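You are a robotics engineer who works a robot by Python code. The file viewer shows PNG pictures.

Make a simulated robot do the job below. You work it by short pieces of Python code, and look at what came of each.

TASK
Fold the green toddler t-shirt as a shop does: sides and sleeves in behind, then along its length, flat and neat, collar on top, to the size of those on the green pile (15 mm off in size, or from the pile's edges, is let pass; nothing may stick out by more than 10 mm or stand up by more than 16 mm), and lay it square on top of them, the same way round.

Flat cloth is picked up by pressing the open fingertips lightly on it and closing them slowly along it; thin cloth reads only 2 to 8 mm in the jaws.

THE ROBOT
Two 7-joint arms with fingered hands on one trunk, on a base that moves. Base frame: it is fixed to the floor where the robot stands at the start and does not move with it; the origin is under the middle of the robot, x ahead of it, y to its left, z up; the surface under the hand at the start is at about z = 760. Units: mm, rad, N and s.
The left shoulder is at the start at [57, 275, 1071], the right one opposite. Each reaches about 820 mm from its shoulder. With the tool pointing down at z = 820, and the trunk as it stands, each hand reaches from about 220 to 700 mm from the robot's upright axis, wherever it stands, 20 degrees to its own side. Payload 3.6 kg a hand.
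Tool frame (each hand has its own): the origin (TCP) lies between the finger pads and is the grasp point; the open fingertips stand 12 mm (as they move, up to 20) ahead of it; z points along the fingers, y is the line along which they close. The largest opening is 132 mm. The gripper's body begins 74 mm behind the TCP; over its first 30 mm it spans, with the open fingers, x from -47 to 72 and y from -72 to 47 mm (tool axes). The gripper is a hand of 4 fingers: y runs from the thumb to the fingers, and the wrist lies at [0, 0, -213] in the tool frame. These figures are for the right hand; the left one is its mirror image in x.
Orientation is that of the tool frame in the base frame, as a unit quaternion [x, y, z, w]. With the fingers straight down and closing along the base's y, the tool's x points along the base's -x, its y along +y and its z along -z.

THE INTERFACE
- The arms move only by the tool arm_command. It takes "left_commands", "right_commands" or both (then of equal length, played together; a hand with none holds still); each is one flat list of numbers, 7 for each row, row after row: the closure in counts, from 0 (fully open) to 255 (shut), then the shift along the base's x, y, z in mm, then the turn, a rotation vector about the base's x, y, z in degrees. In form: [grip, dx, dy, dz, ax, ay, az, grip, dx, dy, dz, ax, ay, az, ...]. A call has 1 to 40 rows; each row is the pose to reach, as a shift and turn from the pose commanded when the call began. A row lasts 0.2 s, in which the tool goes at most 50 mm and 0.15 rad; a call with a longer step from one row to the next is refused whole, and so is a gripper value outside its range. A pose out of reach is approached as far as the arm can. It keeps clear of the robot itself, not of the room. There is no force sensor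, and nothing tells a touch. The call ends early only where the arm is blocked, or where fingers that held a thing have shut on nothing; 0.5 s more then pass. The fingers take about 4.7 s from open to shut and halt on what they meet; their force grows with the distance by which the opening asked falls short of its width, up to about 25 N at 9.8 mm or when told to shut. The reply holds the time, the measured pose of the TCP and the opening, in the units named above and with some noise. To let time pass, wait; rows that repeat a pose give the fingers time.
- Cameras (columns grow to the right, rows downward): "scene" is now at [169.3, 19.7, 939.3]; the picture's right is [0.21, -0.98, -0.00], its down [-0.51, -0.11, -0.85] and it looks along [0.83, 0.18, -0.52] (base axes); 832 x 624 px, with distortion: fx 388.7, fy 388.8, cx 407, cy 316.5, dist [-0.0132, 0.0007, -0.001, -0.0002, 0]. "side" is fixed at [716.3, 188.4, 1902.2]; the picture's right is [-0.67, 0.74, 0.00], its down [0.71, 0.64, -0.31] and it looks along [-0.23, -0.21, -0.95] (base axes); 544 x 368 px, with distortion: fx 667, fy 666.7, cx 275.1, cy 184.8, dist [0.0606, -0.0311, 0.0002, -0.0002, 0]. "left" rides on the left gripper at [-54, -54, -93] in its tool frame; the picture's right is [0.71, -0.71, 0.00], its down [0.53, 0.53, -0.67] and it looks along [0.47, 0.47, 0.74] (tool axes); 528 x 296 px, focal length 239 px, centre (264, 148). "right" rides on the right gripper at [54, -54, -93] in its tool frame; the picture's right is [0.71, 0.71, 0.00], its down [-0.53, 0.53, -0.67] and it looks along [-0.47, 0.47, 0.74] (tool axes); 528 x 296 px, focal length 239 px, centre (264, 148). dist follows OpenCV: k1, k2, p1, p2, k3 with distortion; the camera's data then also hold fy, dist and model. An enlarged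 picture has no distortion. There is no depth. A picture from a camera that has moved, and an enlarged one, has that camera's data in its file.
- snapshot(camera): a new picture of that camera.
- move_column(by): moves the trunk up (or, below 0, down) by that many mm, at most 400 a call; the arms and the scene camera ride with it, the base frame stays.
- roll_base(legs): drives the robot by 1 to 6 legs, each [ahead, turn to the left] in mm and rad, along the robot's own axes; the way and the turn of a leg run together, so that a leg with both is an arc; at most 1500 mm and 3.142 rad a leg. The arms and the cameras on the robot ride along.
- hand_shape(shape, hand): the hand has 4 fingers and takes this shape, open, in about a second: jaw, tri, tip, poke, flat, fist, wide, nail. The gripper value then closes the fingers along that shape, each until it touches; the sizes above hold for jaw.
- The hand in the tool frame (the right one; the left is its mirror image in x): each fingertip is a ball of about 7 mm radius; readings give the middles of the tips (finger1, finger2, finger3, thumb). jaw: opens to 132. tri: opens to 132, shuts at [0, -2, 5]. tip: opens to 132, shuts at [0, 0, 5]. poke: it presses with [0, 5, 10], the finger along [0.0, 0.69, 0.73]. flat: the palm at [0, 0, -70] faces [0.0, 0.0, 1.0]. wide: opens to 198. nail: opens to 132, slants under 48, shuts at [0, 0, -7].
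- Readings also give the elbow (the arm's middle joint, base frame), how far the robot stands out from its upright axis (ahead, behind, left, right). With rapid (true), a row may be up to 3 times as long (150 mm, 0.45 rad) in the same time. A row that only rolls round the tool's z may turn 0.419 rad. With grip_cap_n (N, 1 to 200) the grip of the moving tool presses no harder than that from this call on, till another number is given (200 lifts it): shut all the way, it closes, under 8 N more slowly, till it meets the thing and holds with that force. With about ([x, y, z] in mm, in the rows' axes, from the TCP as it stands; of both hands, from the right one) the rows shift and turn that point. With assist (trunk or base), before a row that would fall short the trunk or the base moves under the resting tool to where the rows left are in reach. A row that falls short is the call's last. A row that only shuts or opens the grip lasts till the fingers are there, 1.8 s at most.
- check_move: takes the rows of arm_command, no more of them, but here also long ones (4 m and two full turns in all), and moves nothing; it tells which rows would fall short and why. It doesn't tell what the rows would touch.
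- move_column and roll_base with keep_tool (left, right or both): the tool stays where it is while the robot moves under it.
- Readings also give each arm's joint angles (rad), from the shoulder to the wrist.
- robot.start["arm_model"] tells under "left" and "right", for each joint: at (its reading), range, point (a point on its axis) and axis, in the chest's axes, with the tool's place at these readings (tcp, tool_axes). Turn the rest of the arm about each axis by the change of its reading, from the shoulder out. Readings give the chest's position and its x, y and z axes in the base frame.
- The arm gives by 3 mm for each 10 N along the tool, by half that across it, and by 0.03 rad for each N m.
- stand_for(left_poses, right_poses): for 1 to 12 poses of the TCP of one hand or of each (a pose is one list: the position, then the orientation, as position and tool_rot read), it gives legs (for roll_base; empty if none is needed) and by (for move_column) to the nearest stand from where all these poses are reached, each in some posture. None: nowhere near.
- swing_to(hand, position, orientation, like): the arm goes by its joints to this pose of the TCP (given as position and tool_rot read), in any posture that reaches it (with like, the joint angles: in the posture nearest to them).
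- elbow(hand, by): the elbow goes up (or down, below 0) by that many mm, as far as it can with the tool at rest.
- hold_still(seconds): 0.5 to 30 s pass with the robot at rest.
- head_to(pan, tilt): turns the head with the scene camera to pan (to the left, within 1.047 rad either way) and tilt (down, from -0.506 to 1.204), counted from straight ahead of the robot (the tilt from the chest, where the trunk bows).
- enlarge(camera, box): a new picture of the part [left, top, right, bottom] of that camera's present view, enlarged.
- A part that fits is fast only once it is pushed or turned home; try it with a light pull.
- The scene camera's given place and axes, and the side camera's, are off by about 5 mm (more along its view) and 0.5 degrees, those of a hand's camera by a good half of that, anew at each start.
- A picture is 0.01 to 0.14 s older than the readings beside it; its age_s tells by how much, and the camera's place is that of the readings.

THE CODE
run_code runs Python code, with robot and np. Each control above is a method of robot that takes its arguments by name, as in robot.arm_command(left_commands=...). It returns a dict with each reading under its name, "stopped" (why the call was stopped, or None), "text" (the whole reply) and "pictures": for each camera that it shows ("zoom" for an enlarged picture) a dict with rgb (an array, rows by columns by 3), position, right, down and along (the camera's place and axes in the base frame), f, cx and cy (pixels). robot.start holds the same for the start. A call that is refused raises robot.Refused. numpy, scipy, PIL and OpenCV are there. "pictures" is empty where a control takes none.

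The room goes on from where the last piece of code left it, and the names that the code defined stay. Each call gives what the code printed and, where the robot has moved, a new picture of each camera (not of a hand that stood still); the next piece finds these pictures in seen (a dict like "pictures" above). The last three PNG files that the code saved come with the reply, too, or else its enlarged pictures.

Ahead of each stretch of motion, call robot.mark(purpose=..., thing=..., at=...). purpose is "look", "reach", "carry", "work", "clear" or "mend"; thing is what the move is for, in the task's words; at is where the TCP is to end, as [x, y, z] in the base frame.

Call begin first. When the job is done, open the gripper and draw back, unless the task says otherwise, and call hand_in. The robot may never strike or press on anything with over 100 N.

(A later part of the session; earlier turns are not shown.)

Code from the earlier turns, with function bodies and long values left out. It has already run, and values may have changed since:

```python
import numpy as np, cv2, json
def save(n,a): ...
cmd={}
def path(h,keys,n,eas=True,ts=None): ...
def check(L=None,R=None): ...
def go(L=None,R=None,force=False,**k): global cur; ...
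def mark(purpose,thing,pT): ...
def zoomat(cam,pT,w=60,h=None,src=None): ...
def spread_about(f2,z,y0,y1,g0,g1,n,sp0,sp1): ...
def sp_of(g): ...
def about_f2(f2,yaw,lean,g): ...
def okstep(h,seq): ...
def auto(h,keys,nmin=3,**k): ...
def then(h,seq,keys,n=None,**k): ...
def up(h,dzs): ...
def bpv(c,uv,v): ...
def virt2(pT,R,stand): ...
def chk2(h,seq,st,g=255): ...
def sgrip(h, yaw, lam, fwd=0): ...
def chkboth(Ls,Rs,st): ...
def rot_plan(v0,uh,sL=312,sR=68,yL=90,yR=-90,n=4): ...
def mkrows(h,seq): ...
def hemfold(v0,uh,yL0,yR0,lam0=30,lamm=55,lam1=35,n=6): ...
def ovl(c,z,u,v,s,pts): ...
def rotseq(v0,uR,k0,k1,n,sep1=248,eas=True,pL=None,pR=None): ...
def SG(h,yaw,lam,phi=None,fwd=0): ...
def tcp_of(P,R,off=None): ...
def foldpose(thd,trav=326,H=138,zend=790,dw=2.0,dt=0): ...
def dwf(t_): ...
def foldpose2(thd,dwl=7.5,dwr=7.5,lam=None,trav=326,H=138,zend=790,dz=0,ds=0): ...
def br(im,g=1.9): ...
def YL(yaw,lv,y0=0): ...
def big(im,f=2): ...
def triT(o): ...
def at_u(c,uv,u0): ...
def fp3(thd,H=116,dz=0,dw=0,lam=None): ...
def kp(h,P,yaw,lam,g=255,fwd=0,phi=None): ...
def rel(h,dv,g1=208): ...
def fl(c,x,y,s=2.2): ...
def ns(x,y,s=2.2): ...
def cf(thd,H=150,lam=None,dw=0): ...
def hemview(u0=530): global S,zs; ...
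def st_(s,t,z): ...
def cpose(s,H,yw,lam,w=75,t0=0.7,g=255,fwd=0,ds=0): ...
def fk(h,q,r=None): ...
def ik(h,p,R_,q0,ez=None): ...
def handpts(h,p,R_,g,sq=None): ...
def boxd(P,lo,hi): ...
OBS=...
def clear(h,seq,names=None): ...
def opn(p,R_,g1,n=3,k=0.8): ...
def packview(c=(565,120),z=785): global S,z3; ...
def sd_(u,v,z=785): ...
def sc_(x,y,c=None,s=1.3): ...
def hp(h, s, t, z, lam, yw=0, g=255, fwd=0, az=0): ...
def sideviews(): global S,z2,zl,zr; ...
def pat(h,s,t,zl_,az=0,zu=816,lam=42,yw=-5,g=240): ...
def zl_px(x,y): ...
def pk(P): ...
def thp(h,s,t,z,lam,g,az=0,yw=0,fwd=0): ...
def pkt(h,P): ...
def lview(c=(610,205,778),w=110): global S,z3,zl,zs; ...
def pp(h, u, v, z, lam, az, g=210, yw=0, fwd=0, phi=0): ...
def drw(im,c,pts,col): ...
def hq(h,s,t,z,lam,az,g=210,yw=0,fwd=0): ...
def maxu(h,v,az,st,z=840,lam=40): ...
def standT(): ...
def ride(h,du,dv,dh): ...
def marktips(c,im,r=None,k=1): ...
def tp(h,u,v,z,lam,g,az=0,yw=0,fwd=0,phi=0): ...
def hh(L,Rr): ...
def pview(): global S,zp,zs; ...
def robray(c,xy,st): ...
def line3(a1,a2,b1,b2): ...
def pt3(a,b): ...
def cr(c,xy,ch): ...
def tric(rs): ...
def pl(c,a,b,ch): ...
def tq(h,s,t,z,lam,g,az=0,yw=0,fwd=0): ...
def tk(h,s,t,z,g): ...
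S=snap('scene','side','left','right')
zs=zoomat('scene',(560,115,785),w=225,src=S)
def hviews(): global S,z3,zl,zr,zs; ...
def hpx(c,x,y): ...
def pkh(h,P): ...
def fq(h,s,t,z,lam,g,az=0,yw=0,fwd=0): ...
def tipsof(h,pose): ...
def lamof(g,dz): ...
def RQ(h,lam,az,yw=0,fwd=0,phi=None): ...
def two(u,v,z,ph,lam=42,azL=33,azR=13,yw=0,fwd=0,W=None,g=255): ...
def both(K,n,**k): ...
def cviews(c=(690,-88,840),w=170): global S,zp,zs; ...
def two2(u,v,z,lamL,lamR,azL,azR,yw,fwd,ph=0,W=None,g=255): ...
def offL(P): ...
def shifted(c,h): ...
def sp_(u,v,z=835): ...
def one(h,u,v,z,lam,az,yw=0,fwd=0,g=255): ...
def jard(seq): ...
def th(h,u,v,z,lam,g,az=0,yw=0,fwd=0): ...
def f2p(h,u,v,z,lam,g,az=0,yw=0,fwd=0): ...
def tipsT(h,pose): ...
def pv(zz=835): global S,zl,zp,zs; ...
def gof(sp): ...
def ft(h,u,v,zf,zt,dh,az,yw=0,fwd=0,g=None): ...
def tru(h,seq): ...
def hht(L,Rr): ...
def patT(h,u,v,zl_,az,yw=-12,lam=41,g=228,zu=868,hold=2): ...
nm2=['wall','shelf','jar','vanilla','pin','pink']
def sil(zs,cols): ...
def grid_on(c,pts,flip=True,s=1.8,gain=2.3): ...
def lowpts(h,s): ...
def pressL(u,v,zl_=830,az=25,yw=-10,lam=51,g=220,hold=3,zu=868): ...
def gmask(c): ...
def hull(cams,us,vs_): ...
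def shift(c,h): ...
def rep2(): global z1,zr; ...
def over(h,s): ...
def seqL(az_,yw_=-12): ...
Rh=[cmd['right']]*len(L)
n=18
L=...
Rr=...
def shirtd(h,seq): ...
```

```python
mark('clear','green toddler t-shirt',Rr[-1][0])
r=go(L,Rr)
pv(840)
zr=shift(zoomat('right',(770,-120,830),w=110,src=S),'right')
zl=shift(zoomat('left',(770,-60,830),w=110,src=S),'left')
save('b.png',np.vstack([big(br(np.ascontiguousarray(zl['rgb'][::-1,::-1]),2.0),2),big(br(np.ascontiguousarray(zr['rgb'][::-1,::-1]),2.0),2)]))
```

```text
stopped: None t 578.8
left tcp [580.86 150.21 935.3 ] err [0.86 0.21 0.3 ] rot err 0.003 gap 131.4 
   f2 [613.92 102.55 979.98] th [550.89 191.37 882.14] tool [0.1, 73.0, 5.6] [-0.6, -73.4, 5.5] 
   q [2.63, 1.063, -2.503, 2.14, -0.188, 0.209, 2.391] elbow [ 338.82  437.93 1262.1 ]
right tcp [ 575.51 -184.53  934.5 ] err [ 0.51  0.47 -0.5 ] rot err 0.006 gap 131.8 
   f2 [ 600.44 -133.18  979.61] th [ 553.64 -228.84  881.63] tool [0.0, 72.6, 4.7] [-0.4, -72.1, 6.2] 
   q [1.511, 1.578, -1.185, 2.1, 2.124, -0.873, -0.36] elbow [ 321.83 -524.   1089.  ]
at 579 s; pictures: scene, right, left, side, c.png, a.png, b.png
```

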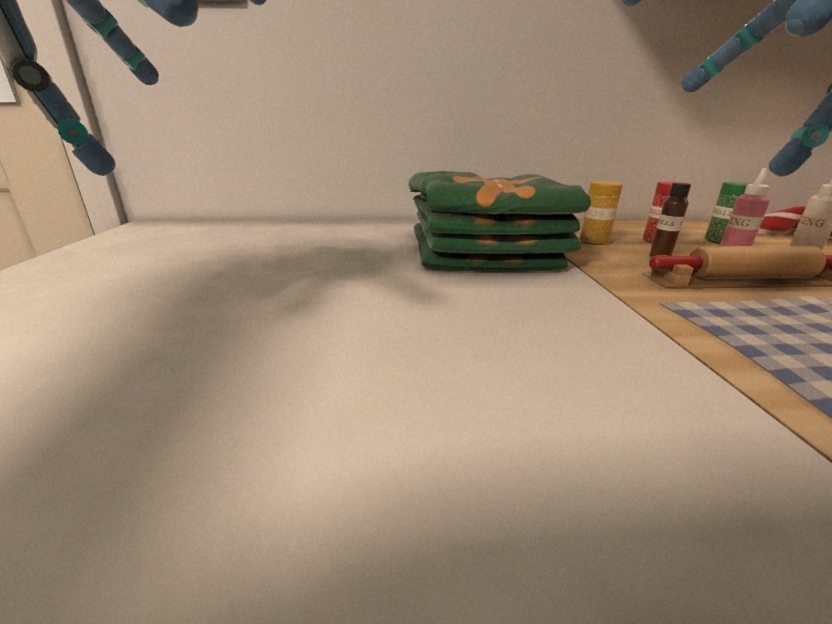

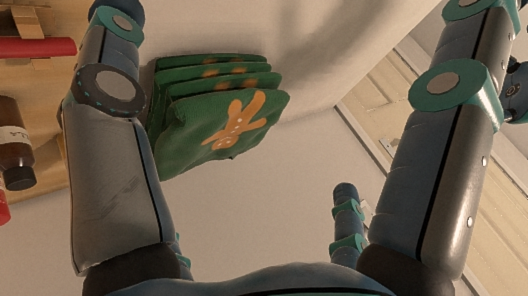

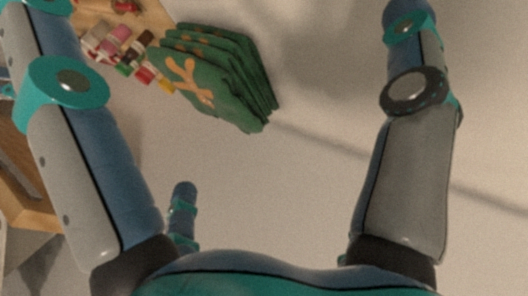

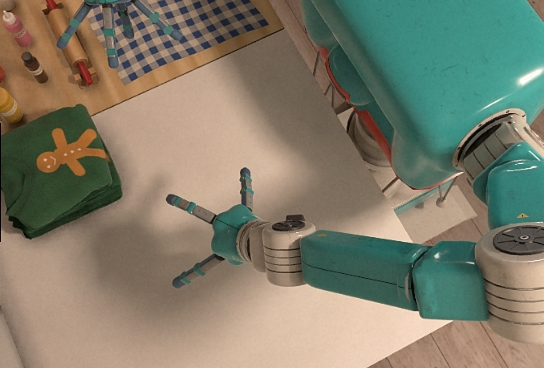

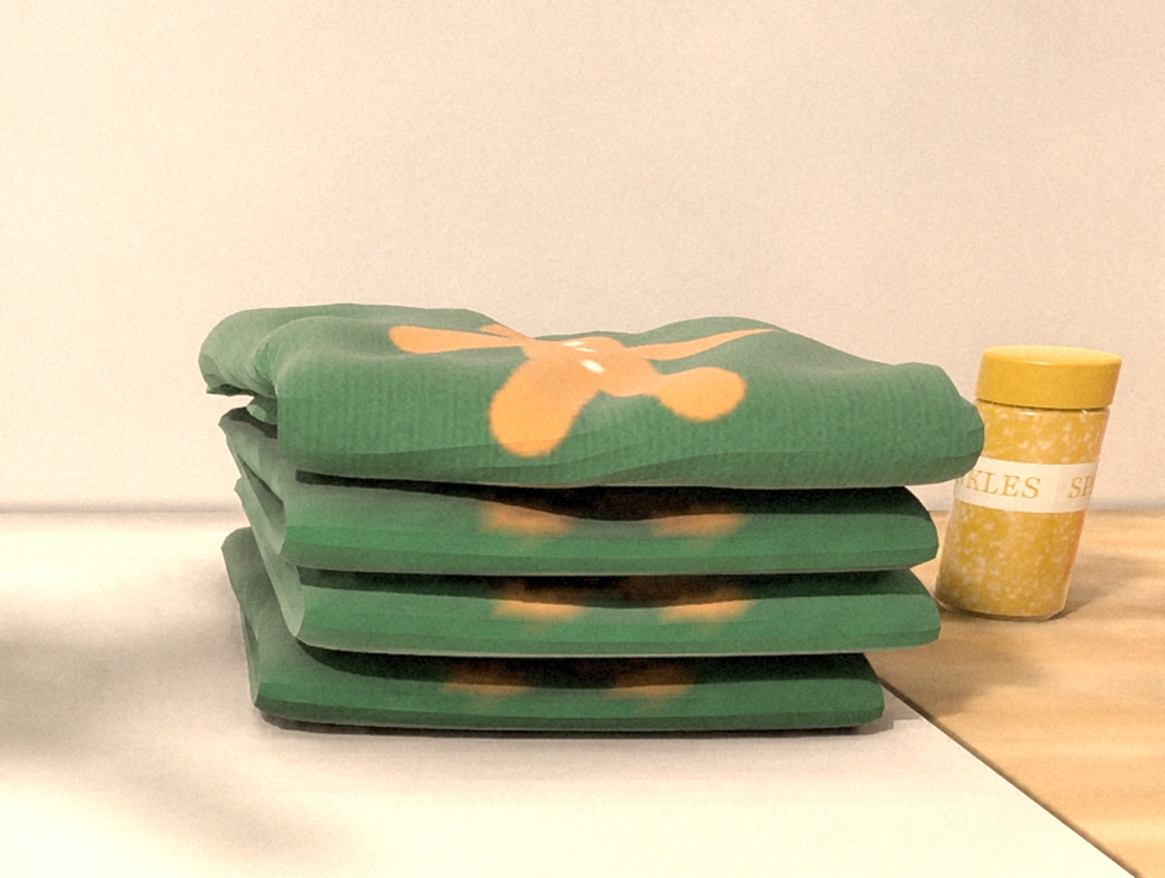

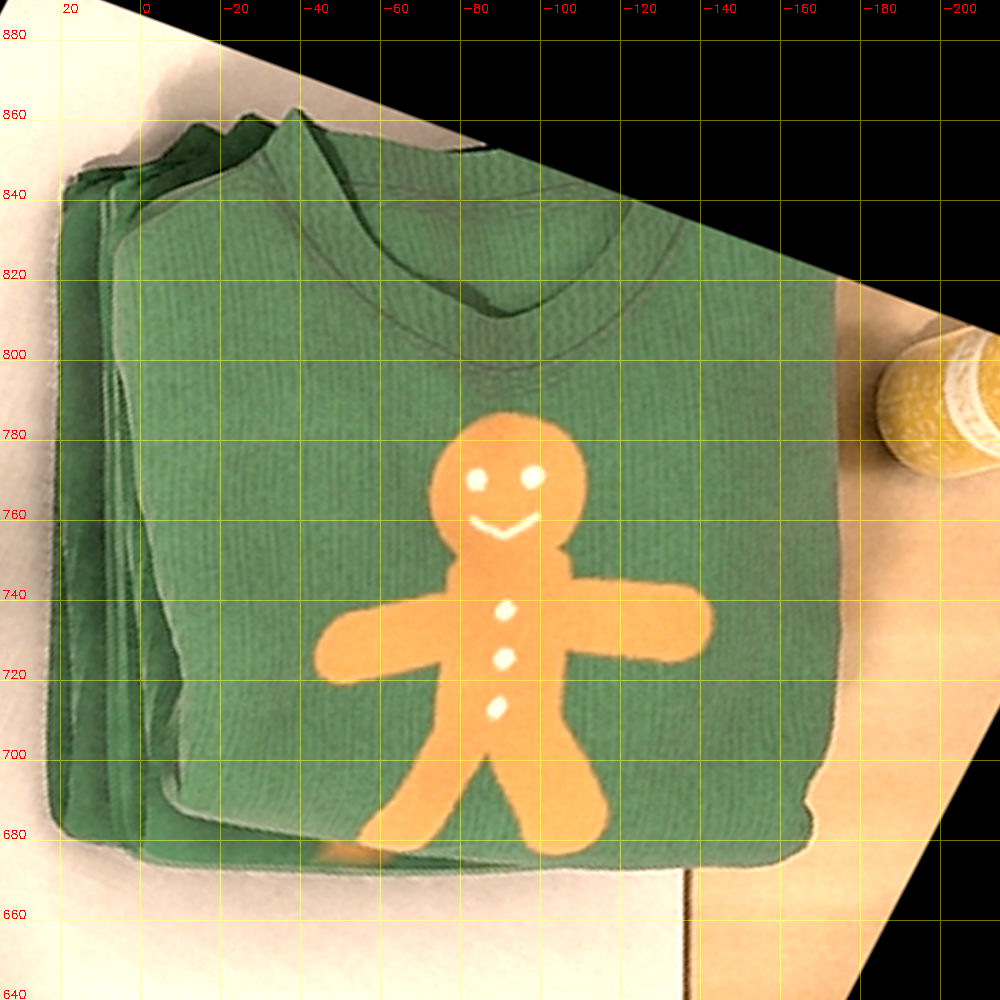

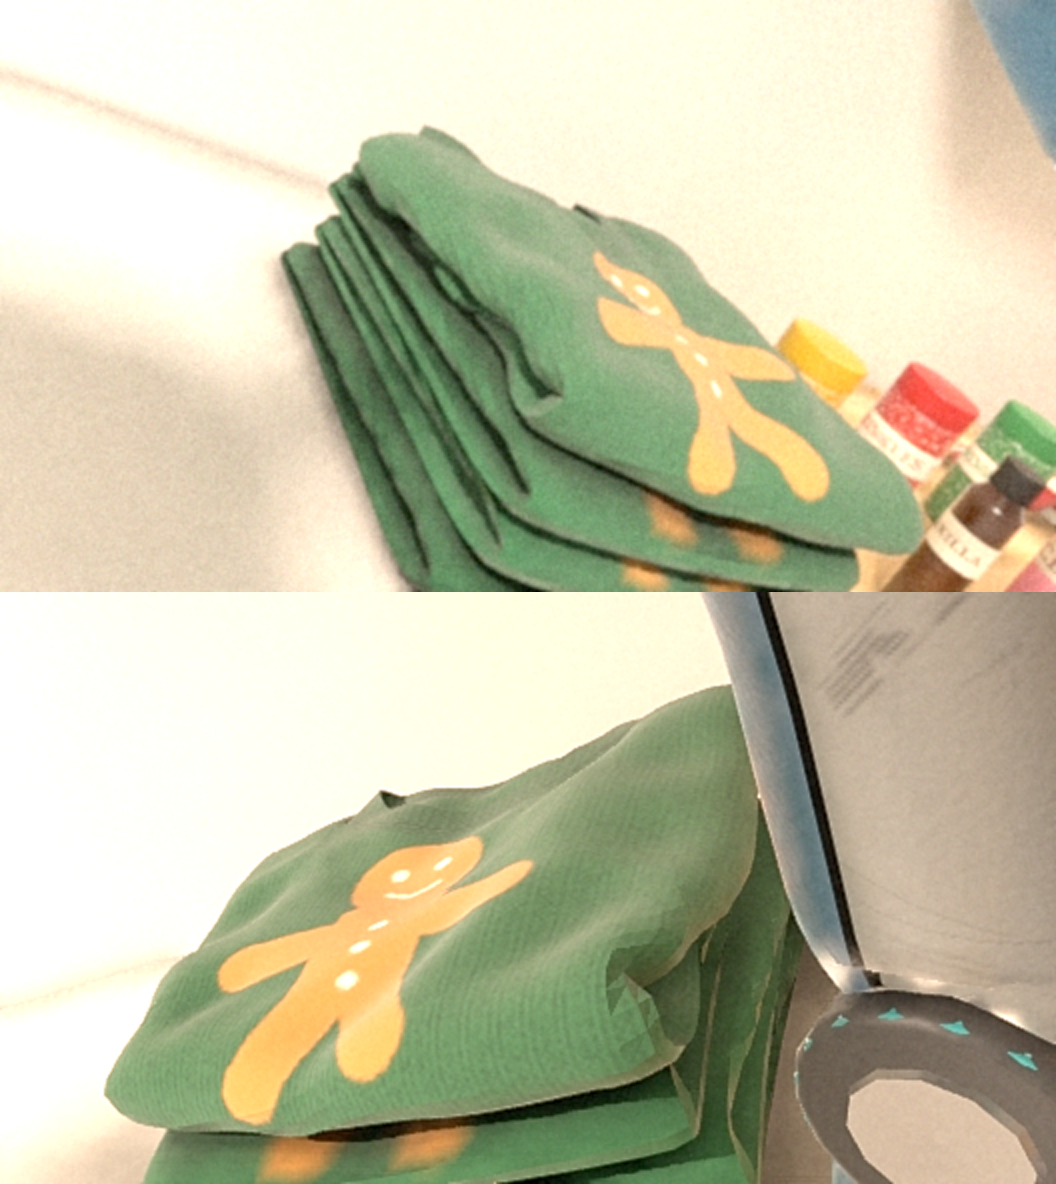

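```python
def fl(c,x,y): 
    H,W=c['rgb'].shape[:2];return (c,(W-1-x/2,H-1-y/2))
# left collar point: left cam (428,125), right cam (383,791-592)
print('left collar pt',triT([fl(zl,428,125),fl(zr,383,791-592)]))
print('right collar pt',triT([fl(zl,580,204),fl(zr,637,719-592)]))
print('near right corner',triT([fl(zr,683,1050-592),(zs,(983/1.4,440/1.4))]))
for nm,(x,y),u_ in [('lip',(198,358),812),('pile left corner',(218,421),845),('top',(350,303),785),('near hump',(312,316),725),('right hump',(720,317),780),('underside',(760,487),683)]:
    print(nm,np.round(at_u(zs,(x/1.4,y/1.4),u_),1))
```

```text
left collar pt (array([860.88, -40.47, 840.78]), array([0.9, 0.9]))
right collar pt (array([ 865.78, -138.01,  831.98]), array([1.2, 1.2]))
near right corner (array([ 682.3 , -172.62,  829.93]), array([2.9, 2.9]))
lip [812.    4.4 835.3]
pile left corner [845.   -3.2 812.1]
top [785.  -36.6 852.9]
near hump [725.  -20.  855.5]
right hump [ 780.  -139.   849.4]
underside [ 683.  -120.8  822. ]
at 579 s; pictures: none, as the robot has not moved
```

Request:
hand_in()

```text
Handed in.
```

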